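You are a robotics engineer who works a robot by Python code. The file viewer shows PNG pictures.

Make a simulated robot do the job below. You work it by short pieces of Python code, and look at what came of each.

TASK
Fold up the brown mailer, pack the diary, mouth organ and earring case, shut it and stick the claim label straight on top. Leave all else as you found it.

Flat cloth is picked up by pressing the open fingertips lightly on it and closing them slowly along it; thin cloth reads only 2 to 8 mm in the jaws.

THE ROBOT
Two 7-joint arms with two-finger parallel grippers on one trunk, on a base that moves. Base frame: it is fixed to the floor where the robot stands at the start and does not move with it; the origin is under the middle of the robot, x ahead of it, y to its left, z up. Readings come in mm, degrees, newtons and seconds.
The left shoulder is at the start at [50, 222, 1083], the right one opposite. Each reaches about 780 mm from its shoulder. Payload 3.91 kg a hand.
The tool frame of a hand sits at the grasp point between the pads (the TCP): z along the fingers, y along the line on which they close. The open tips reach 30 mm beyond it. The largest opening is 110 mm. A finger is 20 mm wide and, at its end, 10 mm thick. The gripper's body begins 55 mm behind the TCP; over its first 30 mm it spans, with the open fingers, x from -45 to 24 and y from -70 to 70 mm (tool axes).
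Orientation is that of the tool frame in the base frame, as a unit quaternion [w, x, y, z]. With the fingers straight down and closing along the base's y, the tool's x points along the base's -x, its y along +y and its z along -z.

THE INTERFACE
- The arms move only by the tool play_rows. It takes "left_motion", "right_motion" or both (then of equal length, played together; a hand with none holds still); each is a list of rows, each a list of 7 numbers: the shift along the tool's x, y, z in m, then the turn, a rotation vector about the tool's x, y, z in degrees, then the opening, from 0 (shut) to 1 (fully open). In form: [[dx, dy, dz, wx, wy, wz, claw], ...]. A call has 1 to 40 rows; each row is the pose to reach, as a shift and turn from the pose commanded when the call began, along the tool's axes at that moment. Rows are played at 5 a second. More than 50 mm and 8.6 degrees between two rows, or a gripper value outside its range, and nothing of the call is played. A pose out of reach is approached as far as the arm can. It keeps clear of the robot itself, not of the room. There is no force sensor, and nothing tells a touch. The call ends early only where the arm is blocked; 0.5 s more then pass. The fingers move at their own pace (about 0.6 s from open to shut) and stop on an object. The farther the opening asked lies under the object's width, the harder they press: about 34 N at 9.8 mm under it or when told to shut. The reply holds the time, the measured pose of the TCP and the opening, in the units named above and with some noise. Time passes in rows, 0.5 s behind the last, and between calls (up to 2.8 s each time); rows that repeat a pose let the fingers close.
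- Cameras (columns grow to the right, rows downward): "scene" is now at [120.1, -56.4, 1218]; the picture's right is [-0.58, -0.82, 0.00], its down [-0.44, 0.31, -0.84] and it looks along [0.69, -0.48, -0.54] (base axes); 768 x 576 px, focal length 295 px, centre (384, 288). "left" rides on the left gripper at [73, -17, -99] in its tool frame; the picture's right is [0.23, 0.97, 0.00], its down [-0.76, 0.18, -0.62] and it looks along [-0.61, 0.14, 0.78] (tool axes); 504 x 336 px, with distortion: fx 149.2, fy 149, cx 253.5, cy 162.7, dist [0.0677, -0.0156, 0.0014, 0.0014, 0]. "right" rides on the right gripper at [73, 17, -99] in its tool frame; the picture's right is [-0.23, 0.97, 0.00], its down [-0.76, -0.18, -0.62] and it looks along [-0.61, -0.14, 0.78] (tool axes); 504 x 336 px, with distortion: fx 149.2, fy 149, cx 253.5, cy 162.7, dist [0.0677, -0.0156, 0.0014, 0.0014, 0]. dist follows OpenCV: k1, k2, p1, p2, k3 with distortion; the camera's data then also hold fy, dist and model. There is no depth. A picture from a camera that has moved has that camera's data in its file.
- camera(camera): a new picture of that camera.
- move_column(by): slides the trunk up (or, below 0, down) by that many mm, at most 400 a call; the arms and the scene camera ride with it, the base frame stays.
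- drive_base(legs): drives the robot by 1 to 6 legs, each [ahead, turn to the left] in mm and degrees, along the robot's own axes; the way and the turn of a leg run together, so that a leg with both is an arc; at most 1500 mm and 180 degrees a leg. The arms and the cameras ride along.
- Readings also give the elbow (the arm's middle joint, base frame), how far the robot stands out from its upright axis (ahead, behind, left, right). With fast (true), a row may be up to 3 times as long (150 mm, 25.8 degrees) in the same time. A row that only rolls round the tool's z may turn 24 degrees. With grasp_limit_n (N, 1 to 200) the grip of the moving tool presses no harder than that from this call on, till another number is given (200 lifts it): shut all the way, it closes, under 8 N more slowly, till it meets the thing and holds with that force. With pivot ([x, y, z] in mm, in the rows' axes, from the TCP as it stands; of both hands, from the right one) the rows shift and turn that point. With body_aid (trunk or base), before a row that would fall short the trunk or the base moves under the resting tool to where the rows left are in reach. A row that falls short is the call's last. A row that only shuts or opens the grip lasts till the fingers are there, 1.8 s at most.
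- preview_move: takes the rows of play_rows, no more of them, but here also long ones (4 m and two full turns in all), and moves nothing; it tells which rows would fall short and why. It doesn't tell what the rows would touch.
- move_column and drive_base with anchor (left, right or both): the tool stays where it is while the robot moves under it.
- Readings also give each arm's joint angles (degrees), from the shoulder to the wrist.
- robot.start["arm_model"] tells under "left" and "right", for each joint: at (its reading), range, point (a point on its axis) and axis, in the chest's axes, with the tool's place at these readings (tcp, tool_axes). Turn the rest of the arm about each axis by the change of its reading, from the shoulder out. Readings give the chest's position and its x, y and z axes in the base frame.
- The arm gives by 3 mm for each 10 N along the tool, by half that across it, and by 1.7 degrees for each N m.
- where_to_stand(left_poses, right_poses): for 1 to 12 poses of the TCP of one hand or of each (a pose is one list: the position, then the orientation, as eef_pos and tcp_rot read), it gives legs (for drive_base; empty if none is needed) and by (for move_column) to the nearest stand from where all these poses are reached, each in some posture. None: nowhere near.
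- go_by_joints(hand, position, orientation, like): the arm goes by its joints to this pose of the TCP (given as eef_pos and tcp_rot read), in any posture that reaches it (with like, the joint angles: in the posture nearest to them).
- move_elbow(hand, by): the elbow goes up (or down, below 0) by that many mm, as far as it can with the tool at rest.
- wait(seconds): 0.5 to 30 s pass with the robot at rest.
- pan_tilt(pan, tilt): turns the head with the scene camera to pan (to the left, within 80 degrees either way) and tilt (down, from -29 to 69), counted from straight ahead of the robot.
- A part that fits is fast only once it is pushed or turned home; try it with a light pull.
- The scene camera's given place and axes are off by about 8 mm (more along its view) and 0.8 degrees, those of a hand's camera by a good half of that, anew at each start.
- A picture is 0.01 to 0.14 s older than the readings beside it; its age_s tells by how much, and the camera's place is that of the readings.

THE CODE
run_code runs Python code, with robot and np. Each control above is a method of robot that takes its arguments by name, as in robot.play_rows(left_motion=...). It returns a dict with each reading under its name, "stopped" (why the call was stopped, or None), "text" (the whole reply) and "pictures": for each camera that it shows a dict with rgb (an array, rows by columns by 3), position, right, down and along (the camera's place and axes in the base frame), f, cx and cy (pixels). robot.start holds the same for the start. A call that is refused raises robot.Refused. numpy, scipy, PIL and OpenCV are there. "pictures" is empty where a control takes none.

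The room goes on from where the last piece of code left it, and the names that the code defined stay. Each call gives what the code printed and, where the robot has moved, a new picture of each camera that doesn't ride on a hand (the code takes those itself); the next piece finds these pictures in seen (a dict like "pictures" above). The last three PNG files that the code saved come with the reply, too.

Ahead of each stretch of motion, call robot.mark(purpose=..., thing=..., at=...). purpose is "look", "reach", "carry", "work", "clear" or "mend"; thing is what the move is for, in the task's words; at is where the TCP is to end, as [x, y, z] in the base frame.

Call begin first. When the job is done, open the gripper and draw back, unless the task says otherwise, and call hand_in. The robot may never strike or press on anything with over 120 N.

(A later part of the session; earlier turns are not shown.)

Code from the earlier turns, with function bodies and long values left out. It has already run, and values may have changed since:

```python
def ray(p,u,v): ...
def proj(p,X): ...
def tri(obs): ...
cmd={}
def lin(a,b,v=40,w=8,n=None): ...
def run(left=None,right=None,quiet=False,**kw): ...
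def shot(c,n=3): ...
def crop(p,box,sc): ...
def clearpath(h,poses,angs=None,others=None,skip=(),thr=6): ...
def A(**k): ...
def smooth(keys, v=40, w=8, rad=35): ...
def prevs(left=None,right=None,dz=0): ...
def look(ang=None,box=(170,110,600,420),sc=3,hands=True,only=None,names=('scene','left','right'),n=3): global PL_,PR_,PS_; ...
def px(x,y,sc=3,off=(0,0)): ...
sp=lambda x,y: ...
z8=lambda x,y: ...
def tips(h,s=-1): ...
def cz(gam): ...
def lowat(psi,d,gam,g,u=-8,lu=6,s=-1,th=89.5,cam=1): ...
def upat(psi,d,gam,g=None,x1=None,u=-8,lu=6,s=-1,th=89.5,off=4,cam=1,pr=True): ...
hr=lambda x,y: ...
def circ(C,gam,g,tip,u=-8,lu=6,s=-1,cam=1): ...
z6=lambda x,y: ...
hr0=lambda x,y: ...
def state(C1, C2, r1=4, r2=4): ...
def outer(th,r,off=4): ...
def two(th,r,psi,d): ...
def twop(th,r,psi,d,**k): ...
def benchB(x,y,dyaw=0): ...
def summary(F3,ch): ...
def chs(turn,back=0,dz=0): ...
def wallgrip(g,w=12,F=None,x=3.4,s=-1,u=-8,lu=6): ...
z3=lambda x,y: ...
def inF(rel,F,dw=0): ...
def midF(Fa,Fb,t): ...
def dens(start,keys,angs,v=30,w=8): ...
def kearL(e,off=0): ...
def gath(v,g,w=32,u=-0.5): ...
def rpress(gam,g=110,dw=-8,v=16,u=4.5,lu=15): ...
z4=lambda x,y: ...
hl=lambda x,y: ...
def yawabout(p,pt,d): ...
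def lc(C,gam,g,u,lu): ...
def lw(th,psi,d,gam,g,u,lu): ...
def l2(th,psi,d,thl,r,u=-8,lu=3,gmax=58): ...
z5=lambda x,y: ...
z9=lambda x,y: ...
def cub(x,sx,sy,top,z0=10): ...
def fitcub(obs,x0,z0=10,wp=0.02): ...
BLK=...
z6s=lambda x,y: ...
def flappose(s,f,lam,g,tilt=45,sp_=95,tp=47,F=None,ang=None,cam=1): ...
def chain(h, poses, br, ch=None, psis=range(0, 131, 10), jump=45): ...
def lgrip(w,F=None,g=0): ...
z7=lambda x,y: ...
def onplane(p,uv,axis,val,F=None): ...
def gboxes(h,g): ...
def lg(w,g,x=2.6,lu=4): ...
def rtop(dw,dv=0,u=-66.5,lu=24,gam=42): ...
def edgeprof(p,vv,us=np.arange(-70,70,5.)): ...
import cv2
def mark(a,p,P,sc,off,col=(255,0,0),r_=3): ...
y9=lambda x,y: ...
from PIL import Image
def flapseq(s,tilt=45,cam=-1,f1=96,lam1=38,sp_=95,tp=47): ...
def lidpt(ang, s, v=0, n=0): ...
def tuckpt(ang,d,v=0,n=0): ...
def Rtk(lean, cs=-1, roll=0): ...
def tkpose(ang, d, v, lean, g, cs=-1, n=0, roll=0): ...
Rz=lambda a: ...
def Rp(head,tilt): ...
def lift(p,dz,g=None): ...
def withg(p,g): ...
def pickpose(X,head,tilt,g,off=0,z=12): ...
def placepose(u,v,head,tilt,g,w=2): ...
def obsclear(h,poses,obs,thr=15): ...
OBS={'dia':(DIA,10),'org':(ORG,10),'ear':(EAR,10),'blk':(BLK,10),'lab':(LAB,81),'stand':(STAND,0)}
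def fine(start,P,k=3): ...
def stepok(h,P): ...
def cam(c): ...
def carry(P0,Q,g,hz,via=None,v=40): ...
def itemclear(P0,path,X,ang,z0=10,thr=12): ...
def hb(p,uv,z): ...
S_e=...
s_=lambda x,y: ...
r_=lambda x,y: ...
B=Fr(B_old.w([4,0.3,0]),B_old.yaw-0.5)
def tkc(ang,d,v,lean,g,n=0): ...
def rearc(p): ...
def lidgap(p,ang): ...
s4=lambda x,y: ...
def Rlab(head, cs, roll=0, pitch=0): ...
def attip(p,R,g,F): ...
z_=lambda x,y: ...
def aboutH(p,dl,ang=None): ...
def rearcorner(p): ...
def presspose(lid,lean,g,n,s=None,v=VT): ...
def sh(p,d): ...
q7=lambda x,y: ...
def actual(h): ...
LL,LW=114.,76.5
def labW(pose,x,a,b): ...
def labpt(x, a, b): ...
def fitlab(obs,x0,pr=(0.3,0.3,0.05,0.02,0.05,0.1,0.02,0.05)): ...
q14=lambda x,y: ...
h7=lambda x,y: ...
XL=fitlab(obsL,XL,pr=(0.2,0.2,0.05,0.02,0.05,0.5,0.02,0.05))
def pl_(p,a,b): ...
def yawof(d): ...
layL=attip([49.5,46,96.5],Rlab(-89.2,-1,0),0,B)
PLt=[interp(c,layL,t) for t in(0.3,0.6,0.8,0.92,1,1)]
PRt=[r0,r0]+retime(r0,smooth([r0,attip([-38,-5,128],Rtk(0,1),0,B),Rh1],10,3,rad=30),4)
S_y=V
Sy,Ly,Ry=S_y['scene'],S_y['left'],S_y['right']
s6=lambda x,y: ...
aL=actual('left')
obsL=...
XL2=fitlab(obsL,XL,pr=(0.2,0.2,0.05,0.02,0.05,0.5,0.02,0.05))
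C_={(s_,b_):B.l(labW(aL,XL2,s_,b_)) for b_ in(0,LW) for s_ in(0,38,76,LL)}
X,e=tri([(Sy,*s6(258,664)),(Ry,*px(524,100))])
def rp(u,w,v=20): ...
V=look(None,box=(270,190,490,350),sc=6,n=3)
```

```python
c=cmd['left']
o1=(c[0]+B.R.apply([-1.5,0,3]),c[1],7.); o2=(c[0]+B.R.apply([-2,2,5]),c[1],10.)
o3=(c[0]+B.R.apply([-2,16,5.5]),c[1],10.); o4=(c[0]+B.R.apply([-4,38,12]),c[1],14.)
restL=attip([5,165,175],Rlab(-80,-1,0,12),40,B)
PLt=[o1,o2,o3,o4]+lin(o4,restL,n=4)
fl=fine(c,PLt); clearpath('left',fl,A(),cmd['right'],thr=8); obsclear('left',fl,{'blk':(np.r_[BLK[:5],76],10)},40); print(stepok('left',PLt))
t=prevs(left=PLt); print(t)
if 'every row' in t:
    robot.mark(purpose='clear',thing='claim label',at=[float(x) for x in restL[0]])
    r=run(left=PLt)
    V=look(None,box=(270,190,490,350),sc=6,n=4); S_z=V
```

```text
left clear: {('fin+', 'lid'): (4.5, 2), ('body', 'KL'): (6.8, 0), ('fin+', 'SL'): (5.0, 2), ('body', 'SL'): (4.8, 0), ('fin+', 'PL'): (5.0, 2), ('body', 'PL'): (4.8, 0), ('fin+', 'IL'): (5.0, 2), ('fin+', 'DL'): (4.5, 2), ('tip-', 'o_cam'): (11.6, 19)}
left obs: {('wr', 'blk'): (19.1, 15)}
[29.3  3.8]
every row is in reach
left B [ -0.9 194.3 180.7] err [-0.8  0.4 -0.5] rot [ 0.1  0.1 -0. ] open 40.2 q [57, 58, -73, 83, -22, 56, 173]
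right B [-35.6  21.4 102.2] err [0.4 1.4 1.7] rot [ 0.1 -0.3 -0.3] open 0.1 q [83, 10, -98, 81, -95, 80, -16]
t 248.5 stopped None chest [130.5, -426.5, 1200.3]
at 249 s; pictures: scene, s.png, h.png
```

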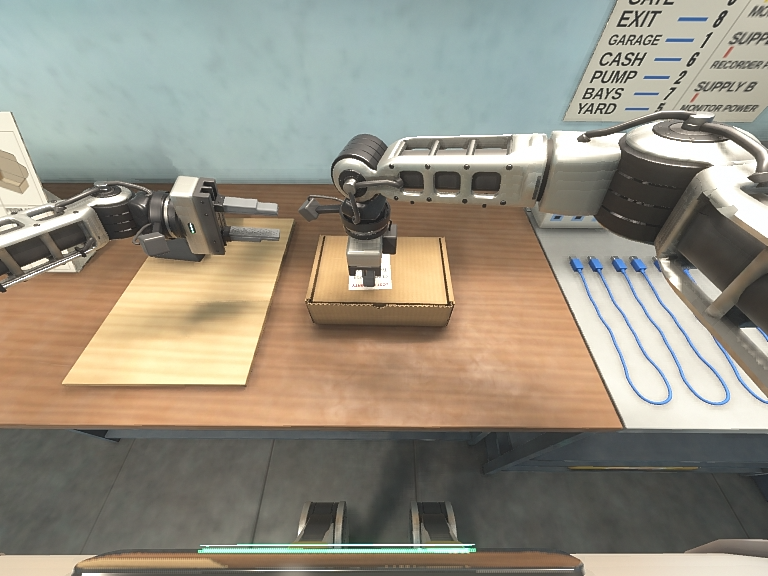

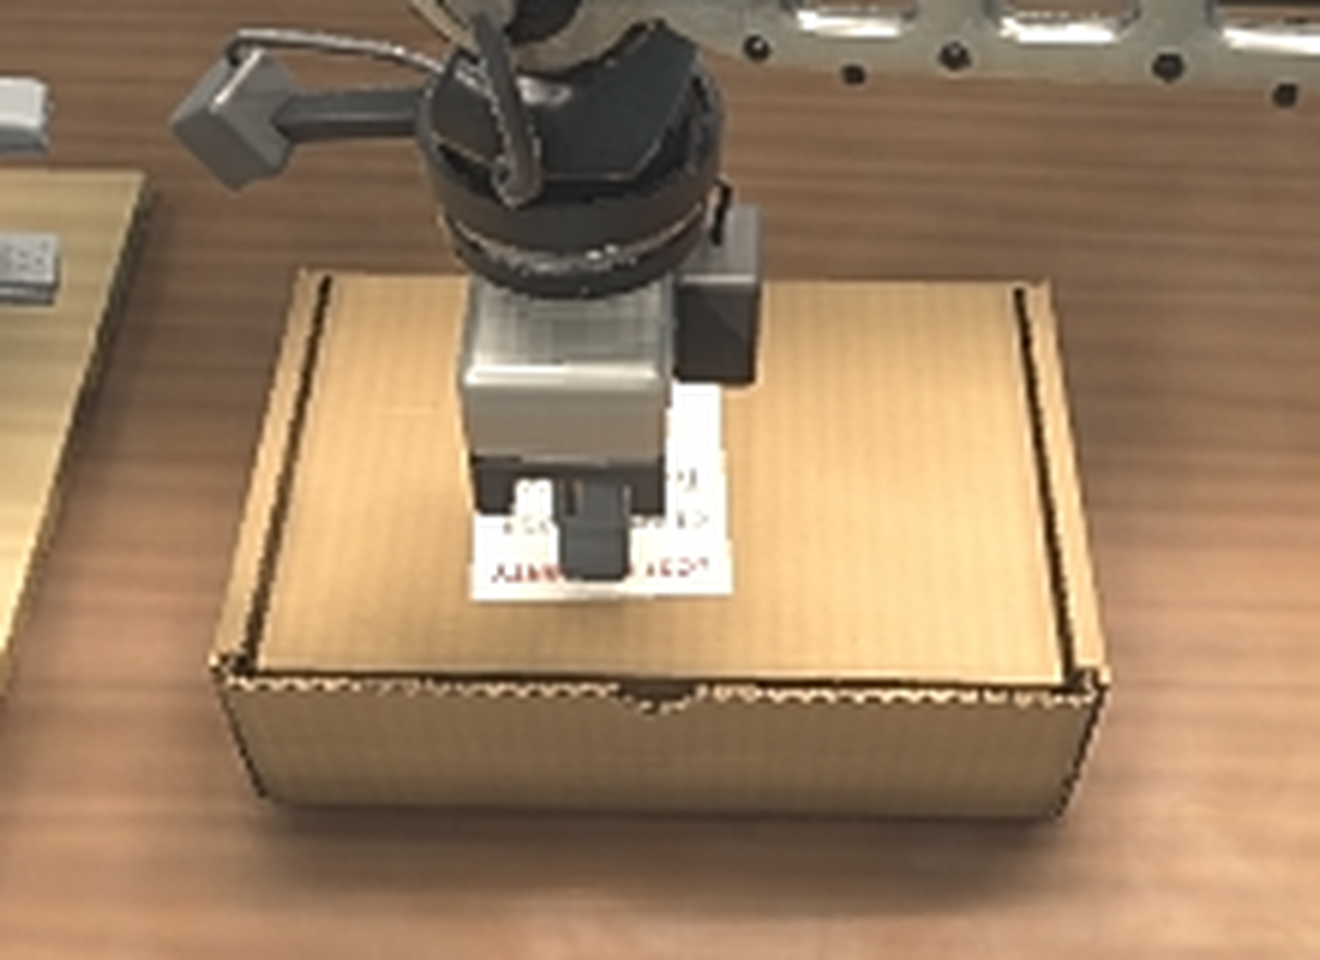

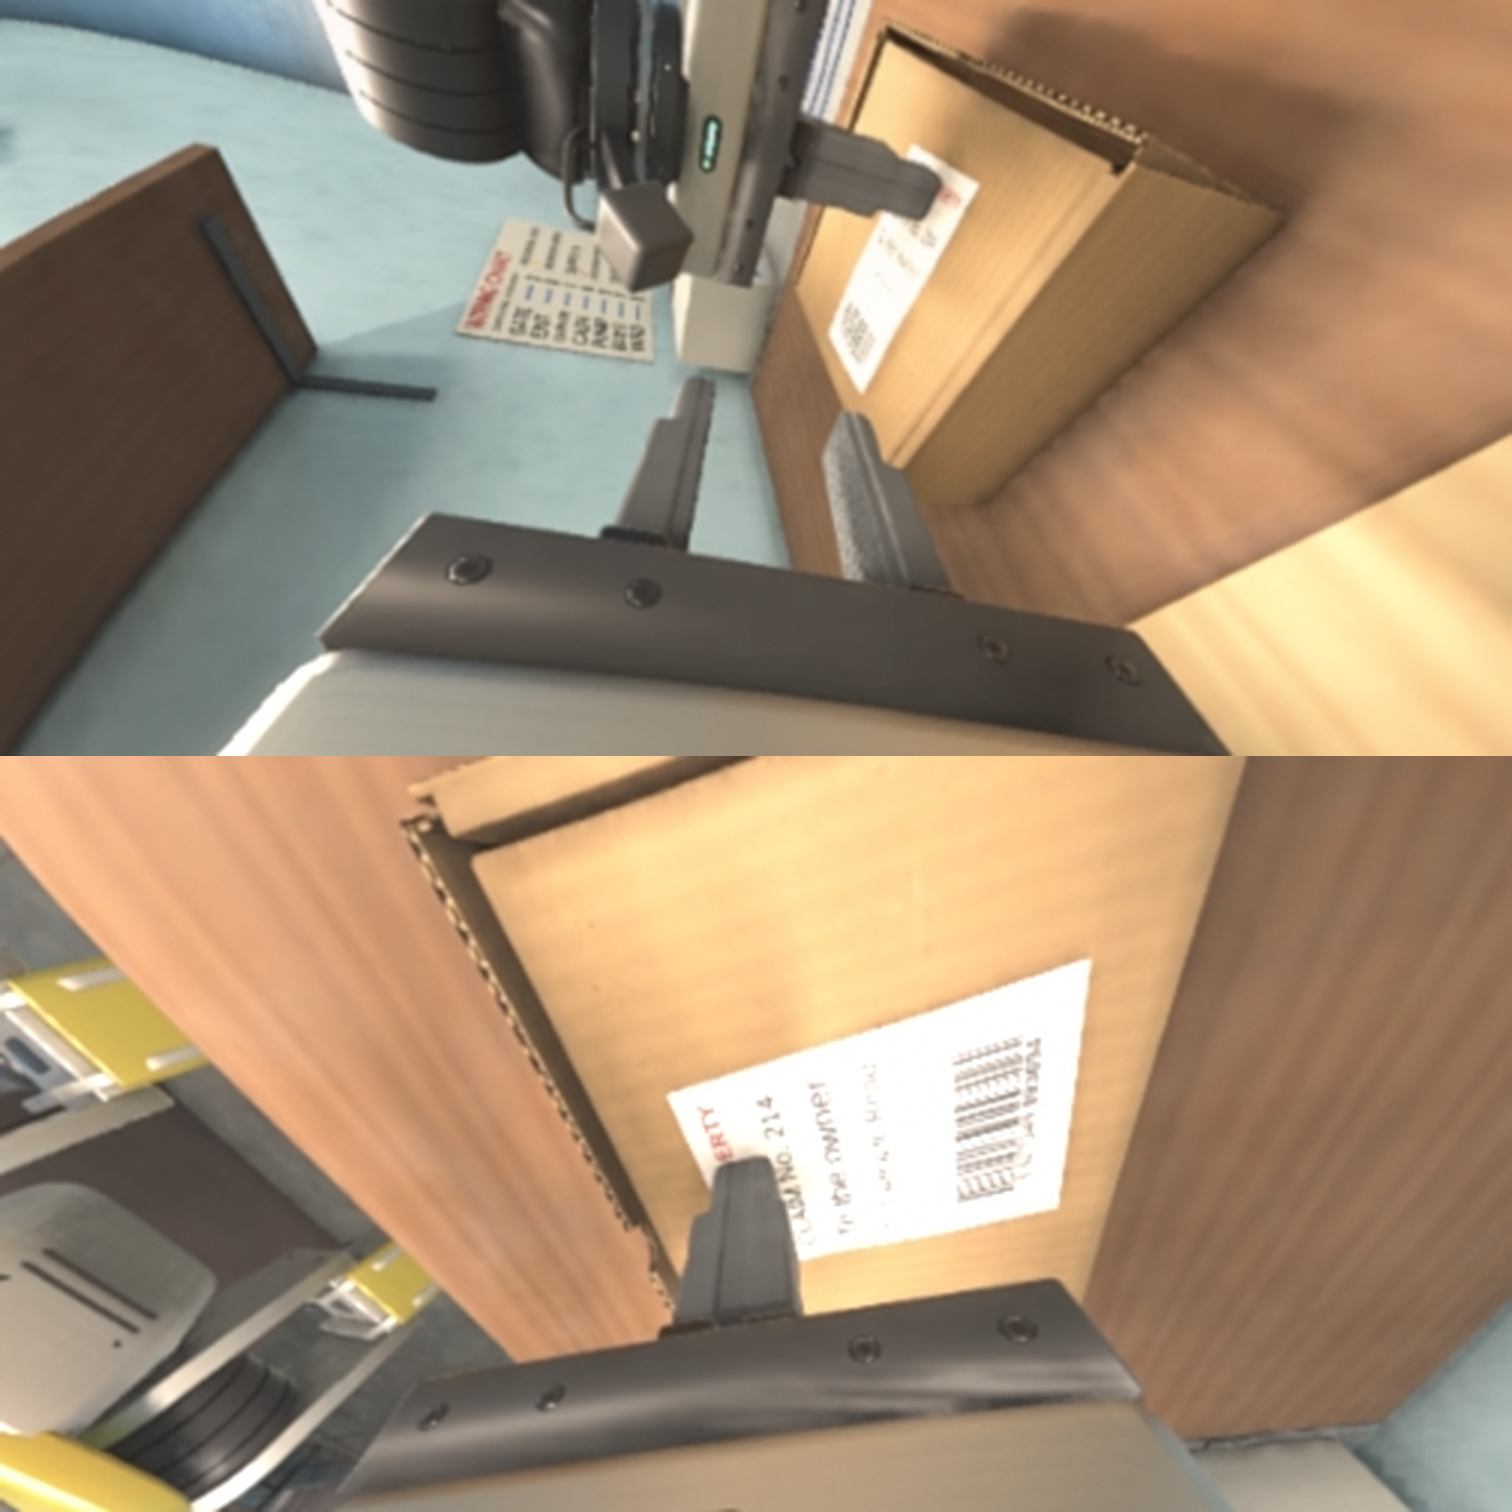

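```python
from scipy.ndimage import map_coordinates
def lidplane(p,uv,w0=75.9,sl=0.033):
    o,d=ray(p,*uv); o=B.l(o); d=B.R.inv().apply(d)   # plane w=w0+sl*(u-80)
    t=(w0+sl*(o[0]-80)-o[2])/(d[2]-sl*d[0]); return o+d*t
def rect(p,w0=75.9,sl=0.033,sc=4,ur=(-100,100),vr=(-140,140)):
    us=np.arange(ur[1],ur[0],-1/sc); vs=np.arange(vr[1],vr[0],-1/sc); U,Vv=np.meshgrid(us,vs,indexing='ij')
    uv=proj(p,B.w(np.stack([U,Vv,w0+sl*(U-80)],-1).reshape(-1,3))).reshape(U.shape+(2,)).astype(np.float32)
    return cv2.remap(p['rgb'],uv[...,0],uv[...,1],cv2.INTER_CUBIC)
def edgefit(p,a,b,ch,hw=4,n=25,sign=0,**k):
    # sub-pixel edge between lid-plane points a and b
    a=np.array(a,float);b=np.array(b,float);t=(b-a)/np.linalg.norm(b-a);nn=np.array([-t[1],t[0]]);off=np.linspace(-hw,hw,81);pts=[]
    img=p['rgb'].astype(float)@np.array(ch,float)
    for s in np.linspace(0,1,n):
        Q=a+(b-a)*s+off[:,None]*nn; W3=np.c_[Q,k.get('w0',75.9)+k.get('sl',0.033)*(Q[:,0]-80)]; uv=proj(p,B.w(W3)); I=map_coordinates(img,[uv[:,1],uv[:,0]],order=3)
        g=np.gradient(I); g=np.abs(g) if sign==0 else np.clip(g*sign,0,None); g=np.clip(g-0.4*g.max(),0,None); pts.append(a+(b-a)*s+nn*(g@off)/g.sum())
    pts=np.array(pts); c=pts.mean(0); d=np.linalg.svd(pts-c)[2][0]; ang=(np.degrees(np.arctan2(d[1],d[0]))+45)%90-45
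    return round(float(ang),2),c.round(1).tolist(),round(float(np.std((pts-c)@[-d[1],d[0]])),2)
Rz_=shot('right',8); Sz=shot('scene',8)
Image.fromarray(np.vstack([rect(Rz_),rect(Sz)])).save('z.png')
print([lidplane(Rz_,px(*q)).round(1).tolist() for q in((668,338),(1090,204),(1057,451),(805,502),(473,103))])
```

```text
[[-52.3, 58.0, 71.5], [59.9, 64.3, 75.2], [64.8, -10.9, 75.4], [-23.5, -15.3, 72.5], [-75.1, 116.3, 70.8]]
at 249 s; pictures: z.png
```

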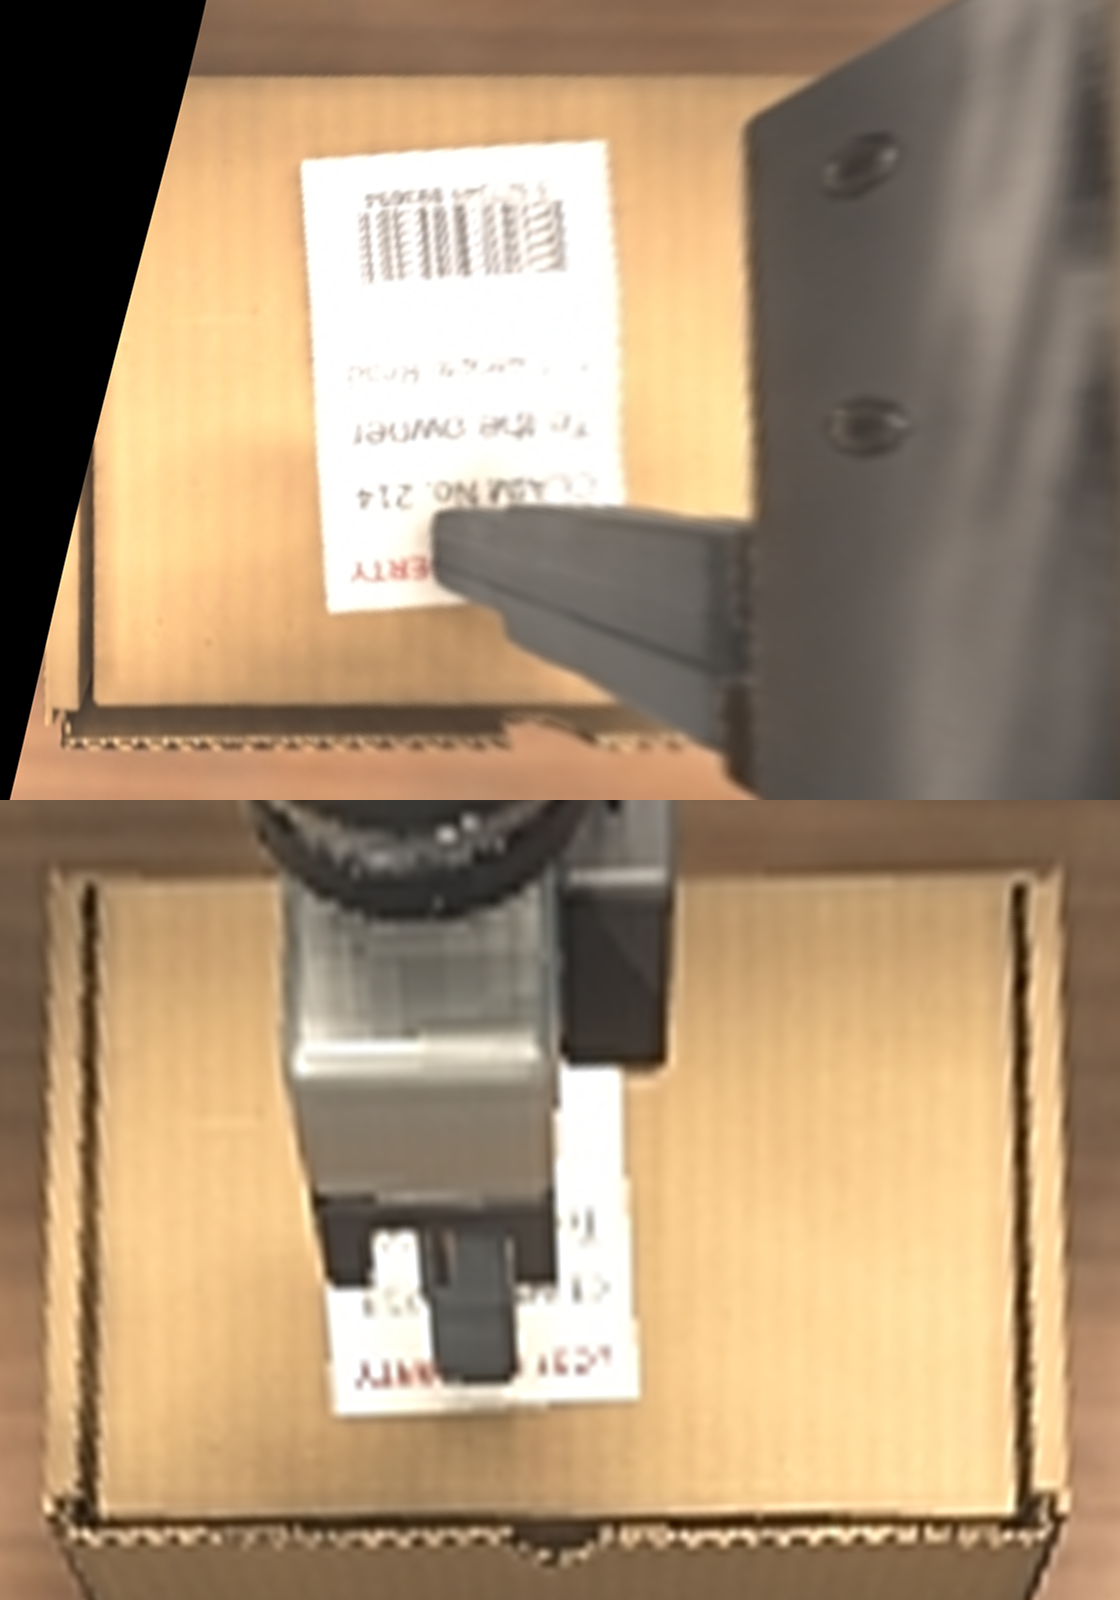

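```python
def labang(p):
    c=[0,0,1.]
    return dict(left=edgefit(p,(-48,58.2),(55,64),c),back=edgefit(p,(60.5,58),(64.5,-5),c),right=edgefit(p,(58,-11.2),(-15,-15),c),
      lidfront=edgefit(p,(-76,108),(-76,20),[1,1,1],hw=2.5),lidback=edgefit(p,(81,85),(81,-50),[1,1,1],hw=3))
print(labang(Rz_))
c=cmd['right']
rows=[(c[0],Rz(-a_)*c[1],0.) for a_ in(1.8,3.6)]
robot.mark(purpose='mend',thing='claim label',at=[float(x) for x in c[0]])
r=run(right=rows)
Rz2=shot('right',8); print(labang(Rz2))
Image.fromarray(rect(Rz2)).save('z.png')
```

```text
{'left': (3.22, [3.5, 61.6], 0.15), 'back': (3.7, [62.8, 26.5], 0.14), 'right': (2.54, [21.5, -14.0], 0.47), 'lidfront': (0.1, [-76.0, 64.0], 0.07), 'lidback': (0.05, [81.0, 17.5], 0.1)}
left B [ -0.7 194.5 180.6] err [-0.6  0.6 -0.6] rot [ 0.1  0.1 -0. ] open 40.2 q [57, 58, -73, 83, -22, 56, 173]
right B [-35.5  21.5 102.3] err [0.5 1.5 1.8] rot [ 0.4 -0.4  0.1] open 0.1 q [83, 10, -97, 81, -96, 80, -13]
t 249.2 stopped None chest [130.7, -426.4, 1200.3]
{'left': (3.12, [3.5, 60.3], 0.14), 'back': (3.71, [64.0, 26.6], 0.13), 'right': (2.61, [21.6, -16.0], 0.36), 'lidfront': (-0.06, [-75.7, 64.0], 0.06), 'lidback': (-0.04, [82.5, 17.5], 0.1)}
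at 249 s; pictures: scene, z.png
```

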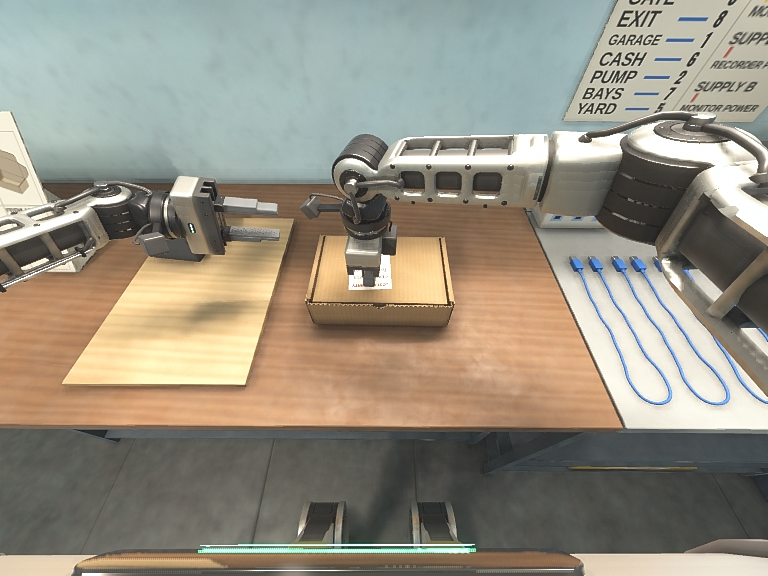

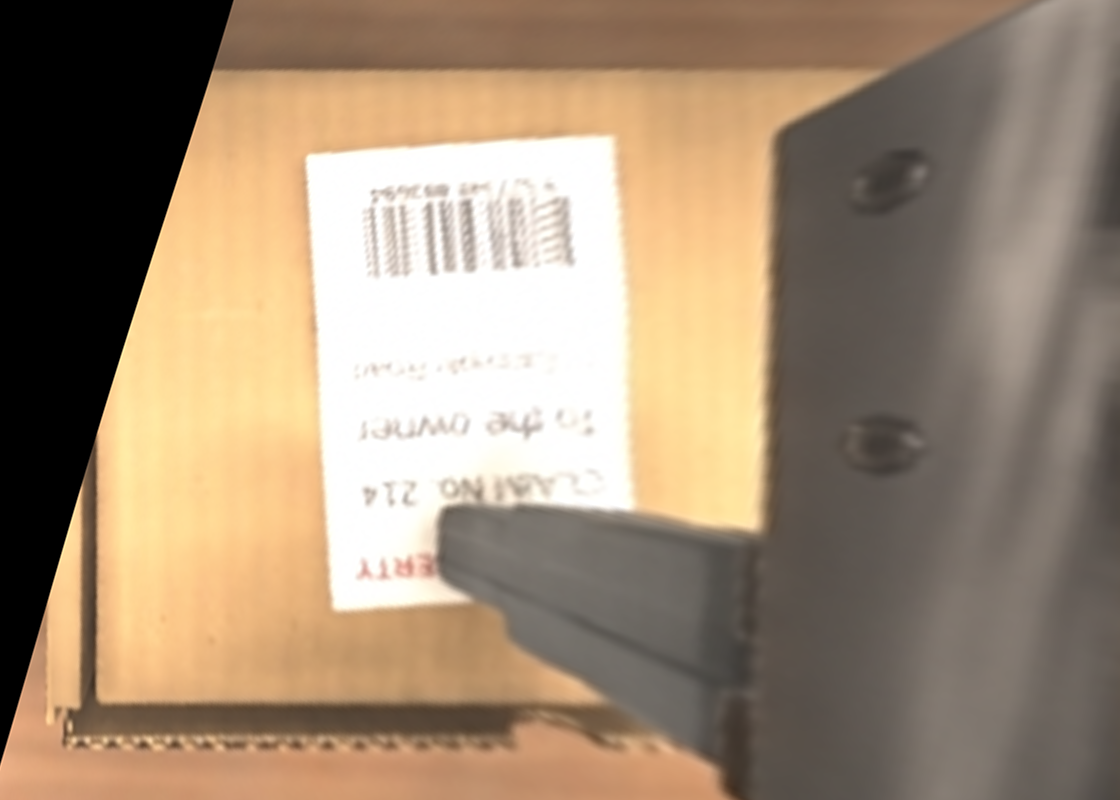

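```python
Rn=cmd['right'][1]
def rq(u,w,v): return (attip([u,v,w],Rtk(0,1),0,B)[0],Rn,0.)
rows=[rq(-33,83,21),rq(-10,93,23),rq(24,93,26),rq(43,84,27),rq(44,76.5,27),rq(44,74.8,27),rq(44,74.8,24.5),rq(44,74.8,22)]
robot.mark(purpose='work',thing='claim label',at=[float(x) for x in rows[-1][0]])
r=run(right=rows)
Rz3=shot('right',8); Sz3=shot('scene',8)
Image.fromarray(np.vstack([rect(Rz3),rect(Sz3)])).save('z.png')
c=[0,0,1.]
print(dict(left=edgefit(Rz3,(-48,57),(55,62.5),c,hw=6),front=edgefit(Rz3,(-52,54),(-48.5,-12),c,hw=5),lidfront=edgefit(Rz3,(-76,100),(-76,20),[1,1,1],hw=3),lidleft=edgefit(Rz3,(-40,115),(70,115),[1,1,1],hw=4,sign=-1)))
```

```text
left B [ -0.6 194.5 180.6] err [-0.5  0.6 -0.6] rot [ 0.1  0.1 -0. ] open 40.2 q [57, 58, -73, 83, -22, 56, 173]
right B [ 43.8  22.8 105.8] err [-0.2  0.8  1. ] rot [ 0.3 -0.   0.1] open 0.1 q [83, 1, -95, 54, -92, 81, -32]
t 251.1 stopped None chest [130.8, -426.4, 1200.3]
{'left': (3.54, [3.6, 57.8], 0.07), 'front': (3.13, [-51.6, 20.9], 0.24), 'lidfront': (-0.01, [-75.6, 60.0], 0.08), 'lidleft': (1.67, [15.0, 113.4], 1.33)}
at 251 s; pictures: scene, z.png
```

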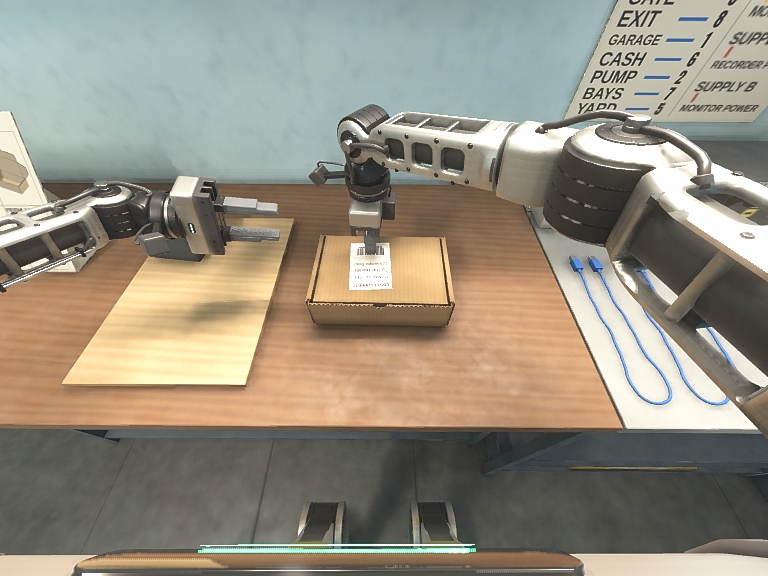

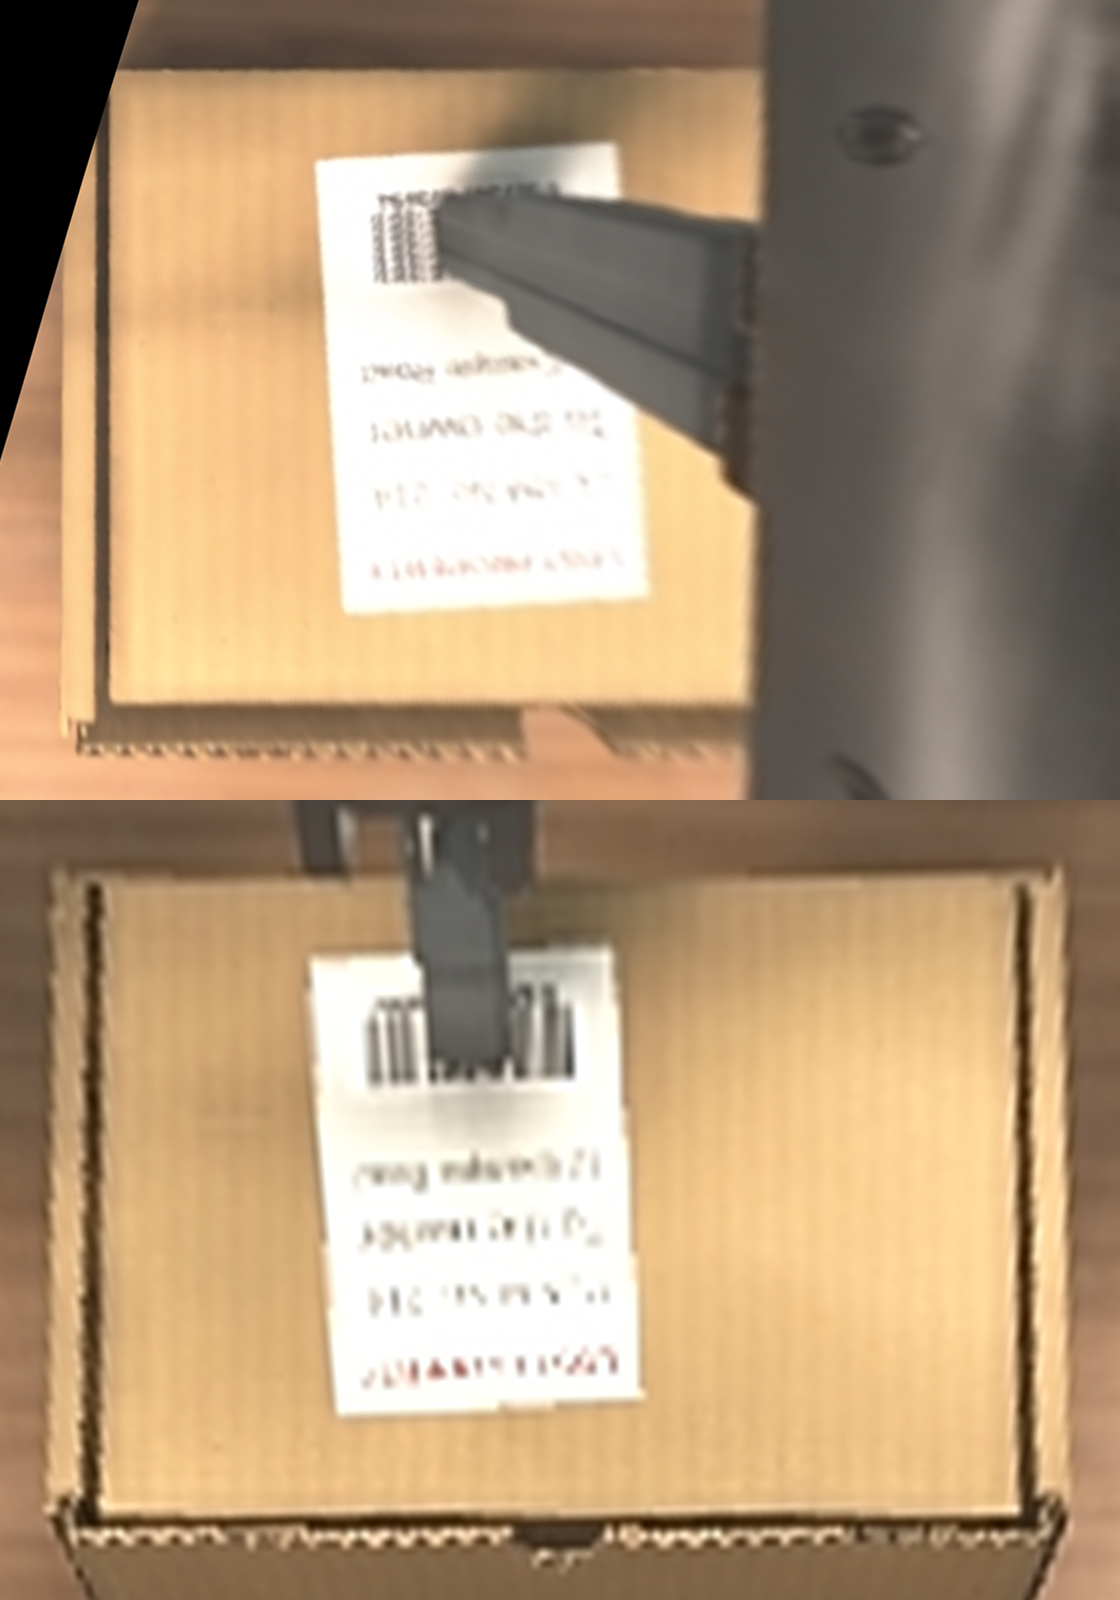

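```python
rows=[rq(44,72,22.5),rq(44,72,22.5),rq(42,84,22.5),rq(25,91,22),rq(8,84,21),rq(6,75,21),rq(6,70.8,21),rq(6,70.8,21)]
robot.mark(purpose='work',thing='claim label',at=[float(x) for x in rows[-1][0]])
r=run(right=rows)
c=cmd['right']; restR=attip([-70,-215,235],Rtk(8,1),80,B)
PRt=[lift(c,14)]+smooth([lift(c,14),lift(c,70,25),restR],42,8,rad=45)
cl=cmd['left']; restL=attip([-50,235,215],Rlab(-62,-1,0,20),80,B)
PLt=[cl]*2+lin(cl,restL,n=len(PRt)-2)
fl=fine(cl,PLt); obsclear('left',fl,{'blk':(np.r_[BLK[:5],76],10),'stand':OBS['stand']},60)
t=prevs(PLt,PRt); print(t,stepok('left',PLt),stepok('right',PRt))
if 'every row' in t:
    robot.mark(purpose='clear',thing='mailer',at=[float(x) for x in restR[0]])
    r=run(PLt,PRt)
    V=look(None,box=(270,200,490,350),sc=6,n=6); S_end=V
```

```text
left B [ -1.2 194.2 181.2] err [-1.1  0.3 -0. ] rot [ 0.1  0.1 -0. ] open 40.2 q [57, 58, -73, 83, -22, 56, 173]
right B [  6.3  19.9 104.5] err [ 0.3 -1.1  3.7] rot [ 0.3 -0.  -0.2] open 0.1 q [83, 6, -96, 68, -94, 81, -22]
t 252.8 stopped None chest [130.0, -426.5, 1200.5]
left obs: {}
every row is in reach [14.5  2.8] [39.3  1.3]
left B [-65.7 261.  223.2] err [-2.5  1.1 -2.1] rot [-0.1  0.2  0.1] open 80.5 q [117, 84, -137, 111, -11, 34, 174]
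right B [ -76.6 -214.7  264.7] err [-2.4  0.3 -0. ] rot [ 0.3 -0.2  0. ] open 79.6 q [101, 57, -89, 118, -87, 93, -28]
t 255.4 stopped None chest [129.5, -426.8, 1203.6]
at 255 s; pictures: scene, s.png, h.png
```

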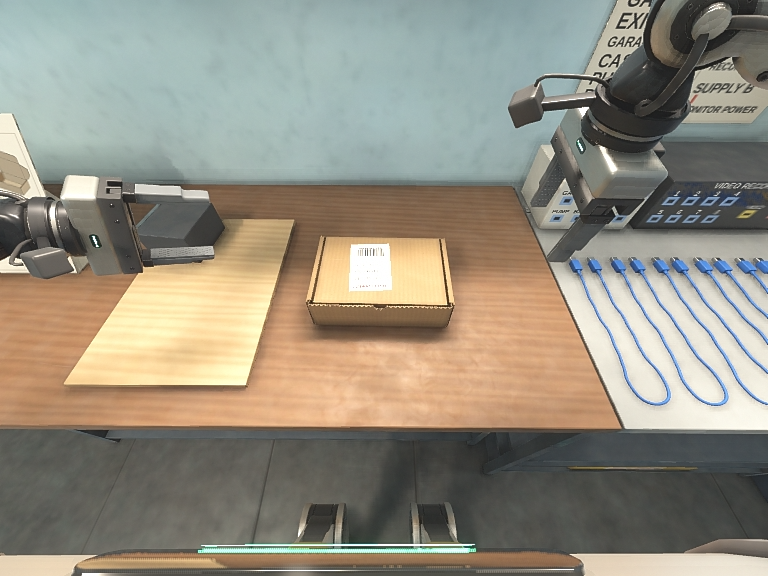

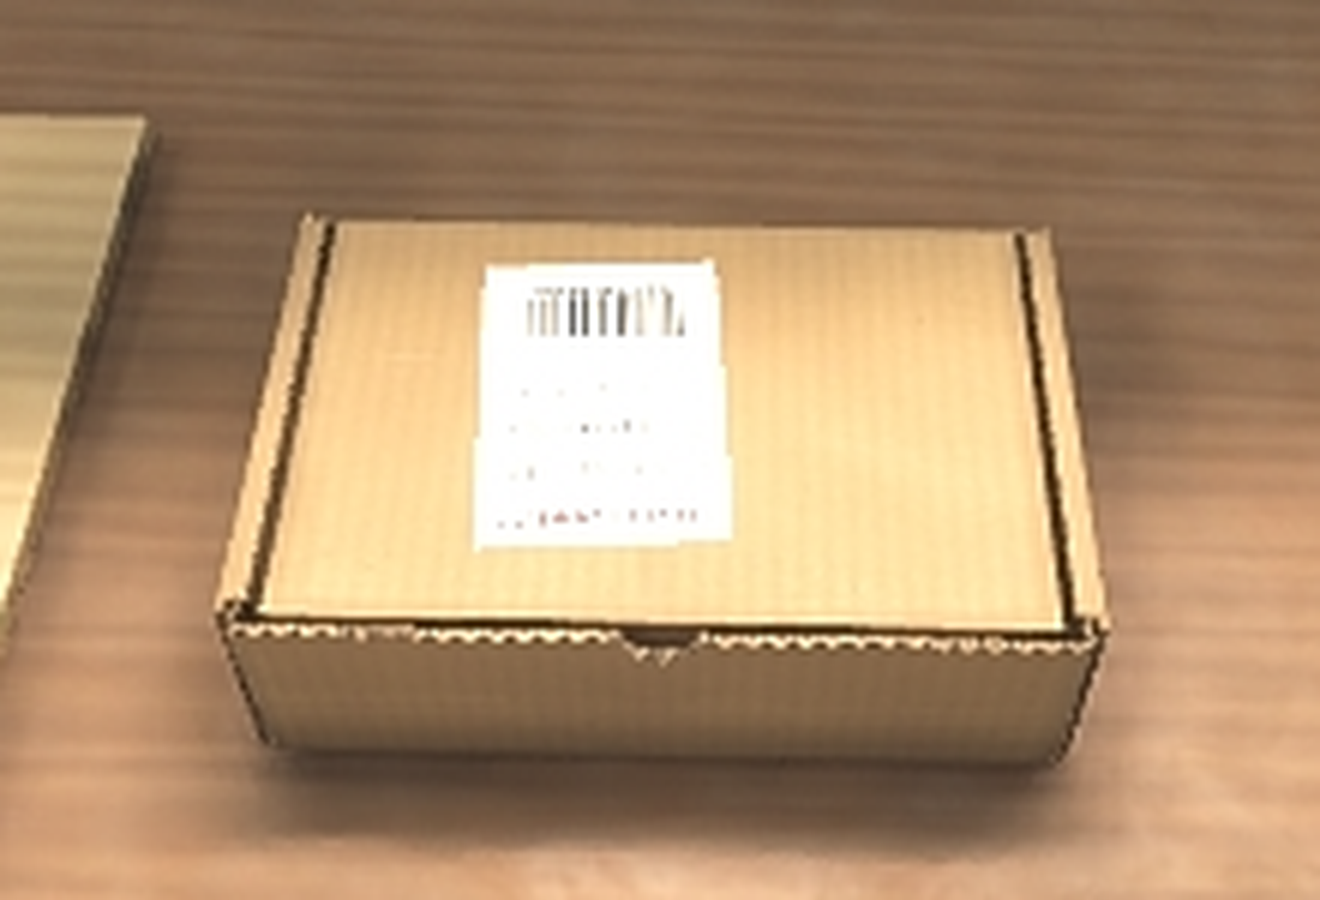

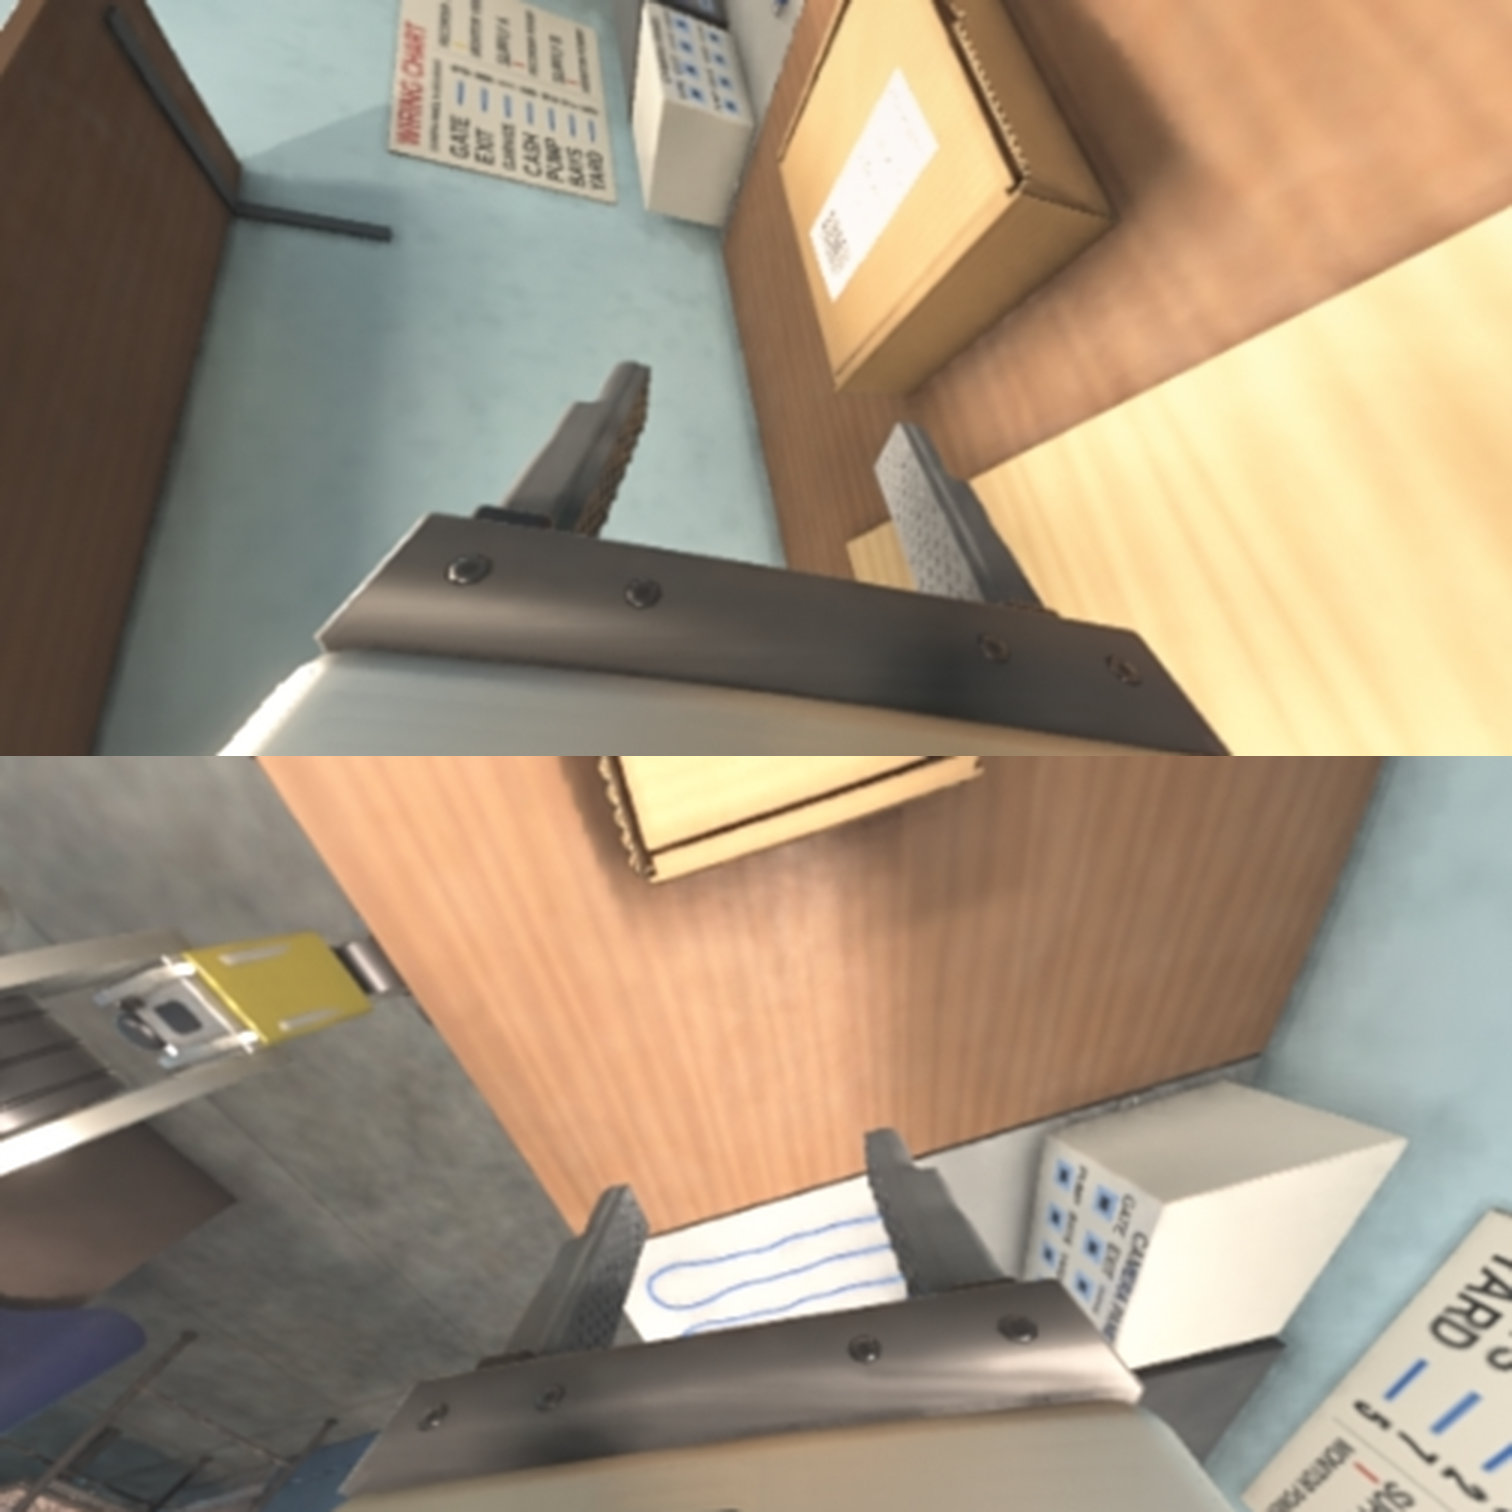

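```python
Sf=shot('scene',10); c=[0,0,1.]
print(dict(left=edgefit(Sf,(-48,56),(55,62),c,hw=5),right=edgefit(Sf,(-45,-19.5),(58,-13.5),c,hw=5),front=edgefit(Sf,(-53.5,52),(-49.5,-15),c,hw=5),
  lidfront=edgefit(Sf,(-79,105),(-79,-105),[1,1,1],hw=3,sign=0),lidback=edgefit(Sf,(81,105),(81,-105),[1,1,1],hw=4)))
Image.fromarray(np.vstack([crop(S_e['scene'],(0,100,620,420),2.2),crop(Sf,(0,100,620,420),2.2)])).save('z.png')
Image.fromarray(rect(Sf)).save('m.png')
```

```text
{'left': (3.37, [3.5, 59.8], 0.45), 'right': (3.51, [6.5, -17.1], 0.47), 'front': (2.97, [-52.0, 18.5], 0.54), 'lidfront': (0.07, [-79.6, 0.0], 0.48), 'lidback': (0.19, [80.8, 0.0], 0.45)}
at 255 s; pictures: z.png, m.png
```

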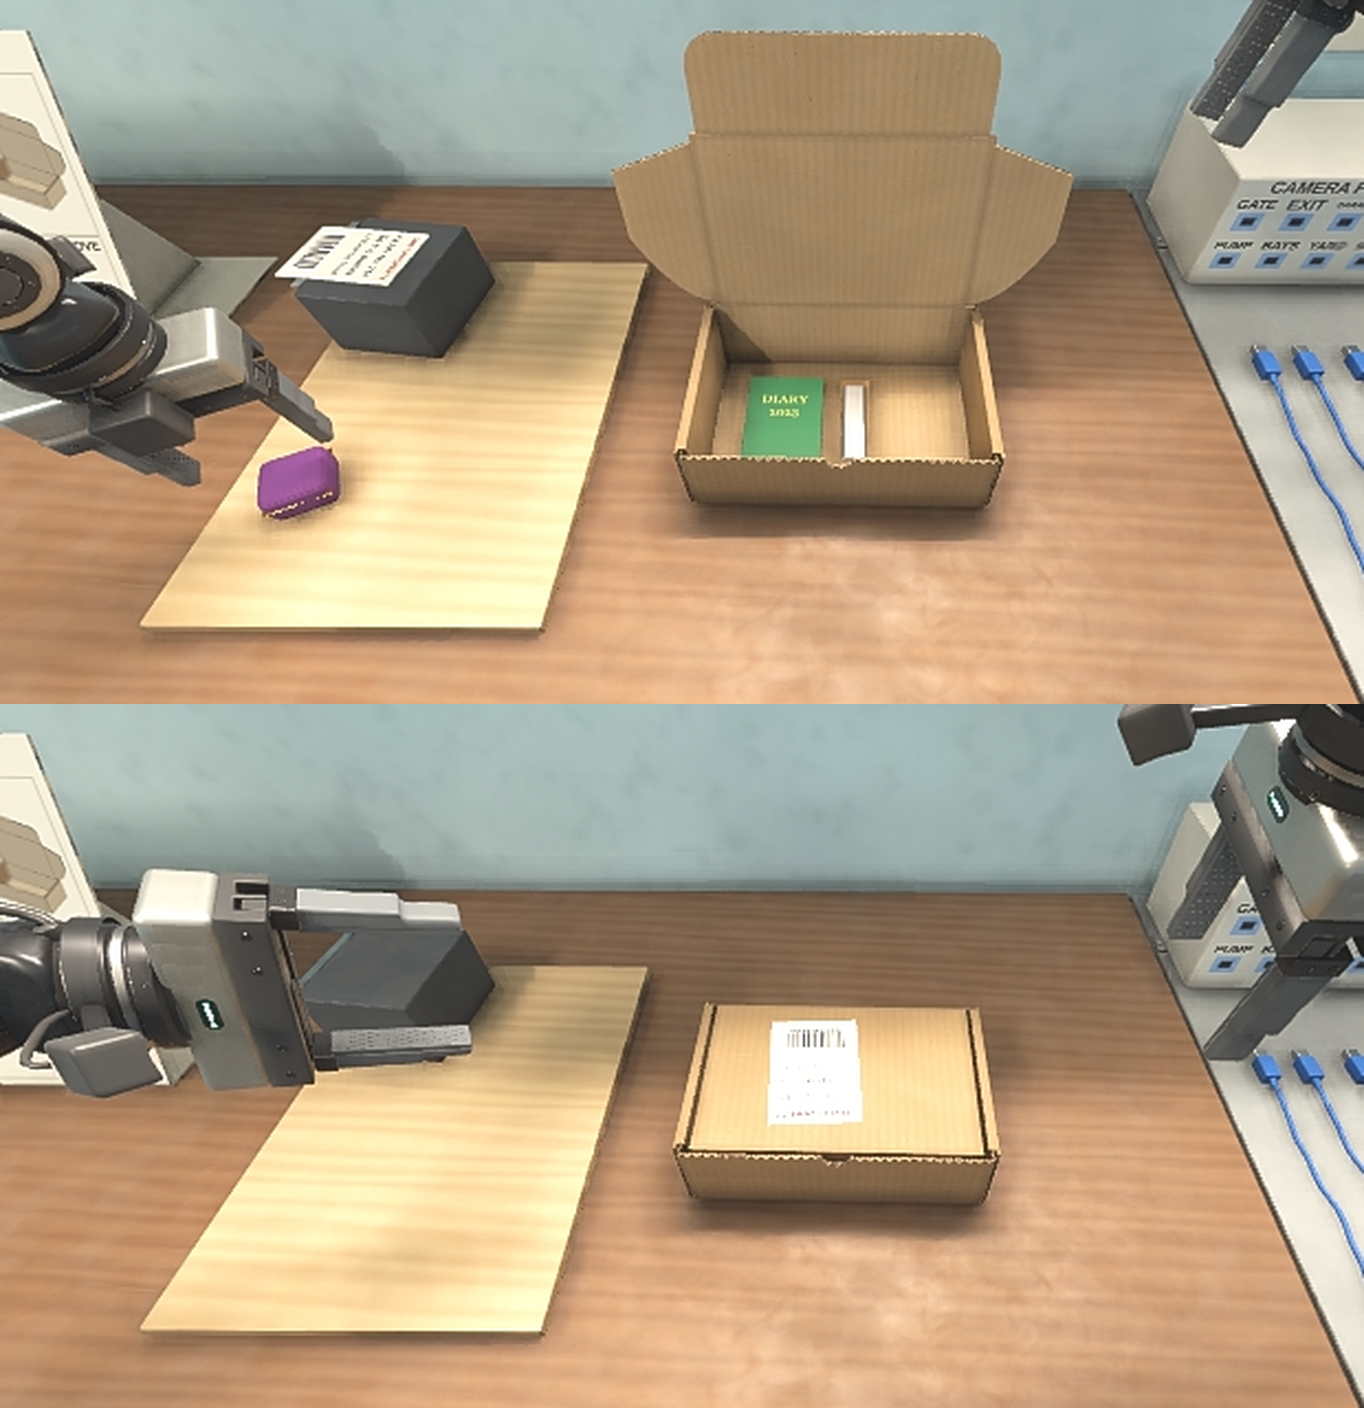

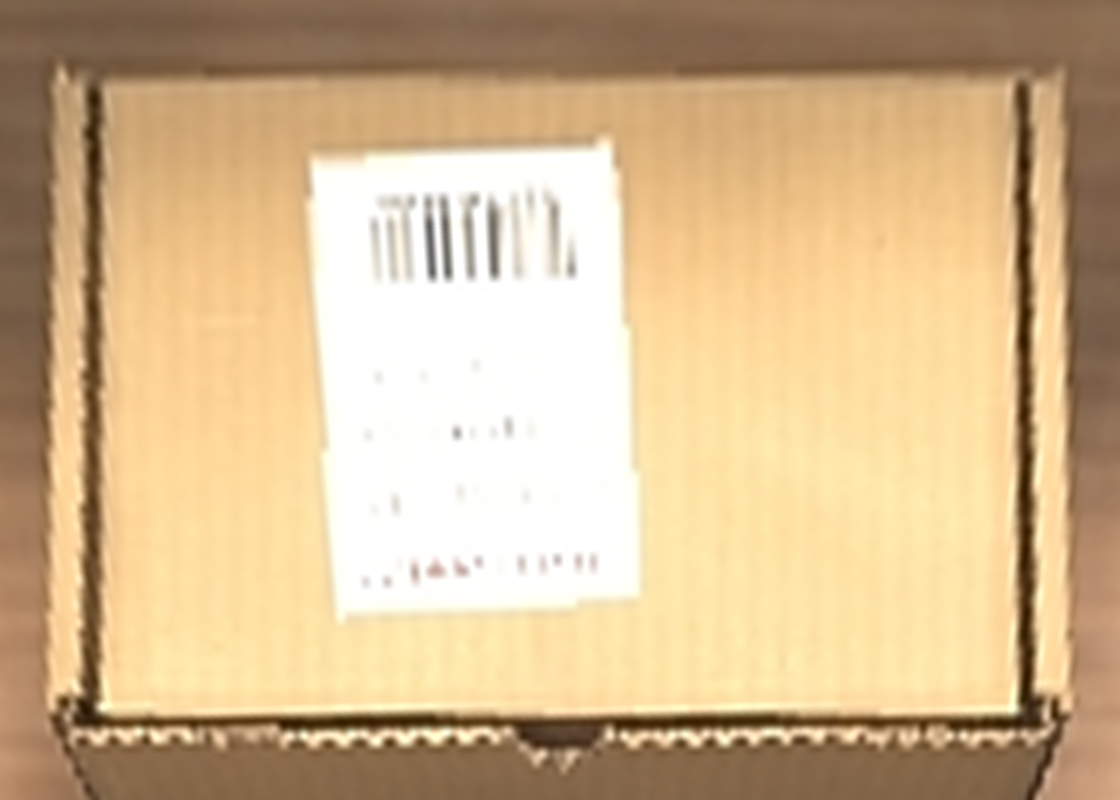

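Request:
hand_in()

```text
Handed in.
```

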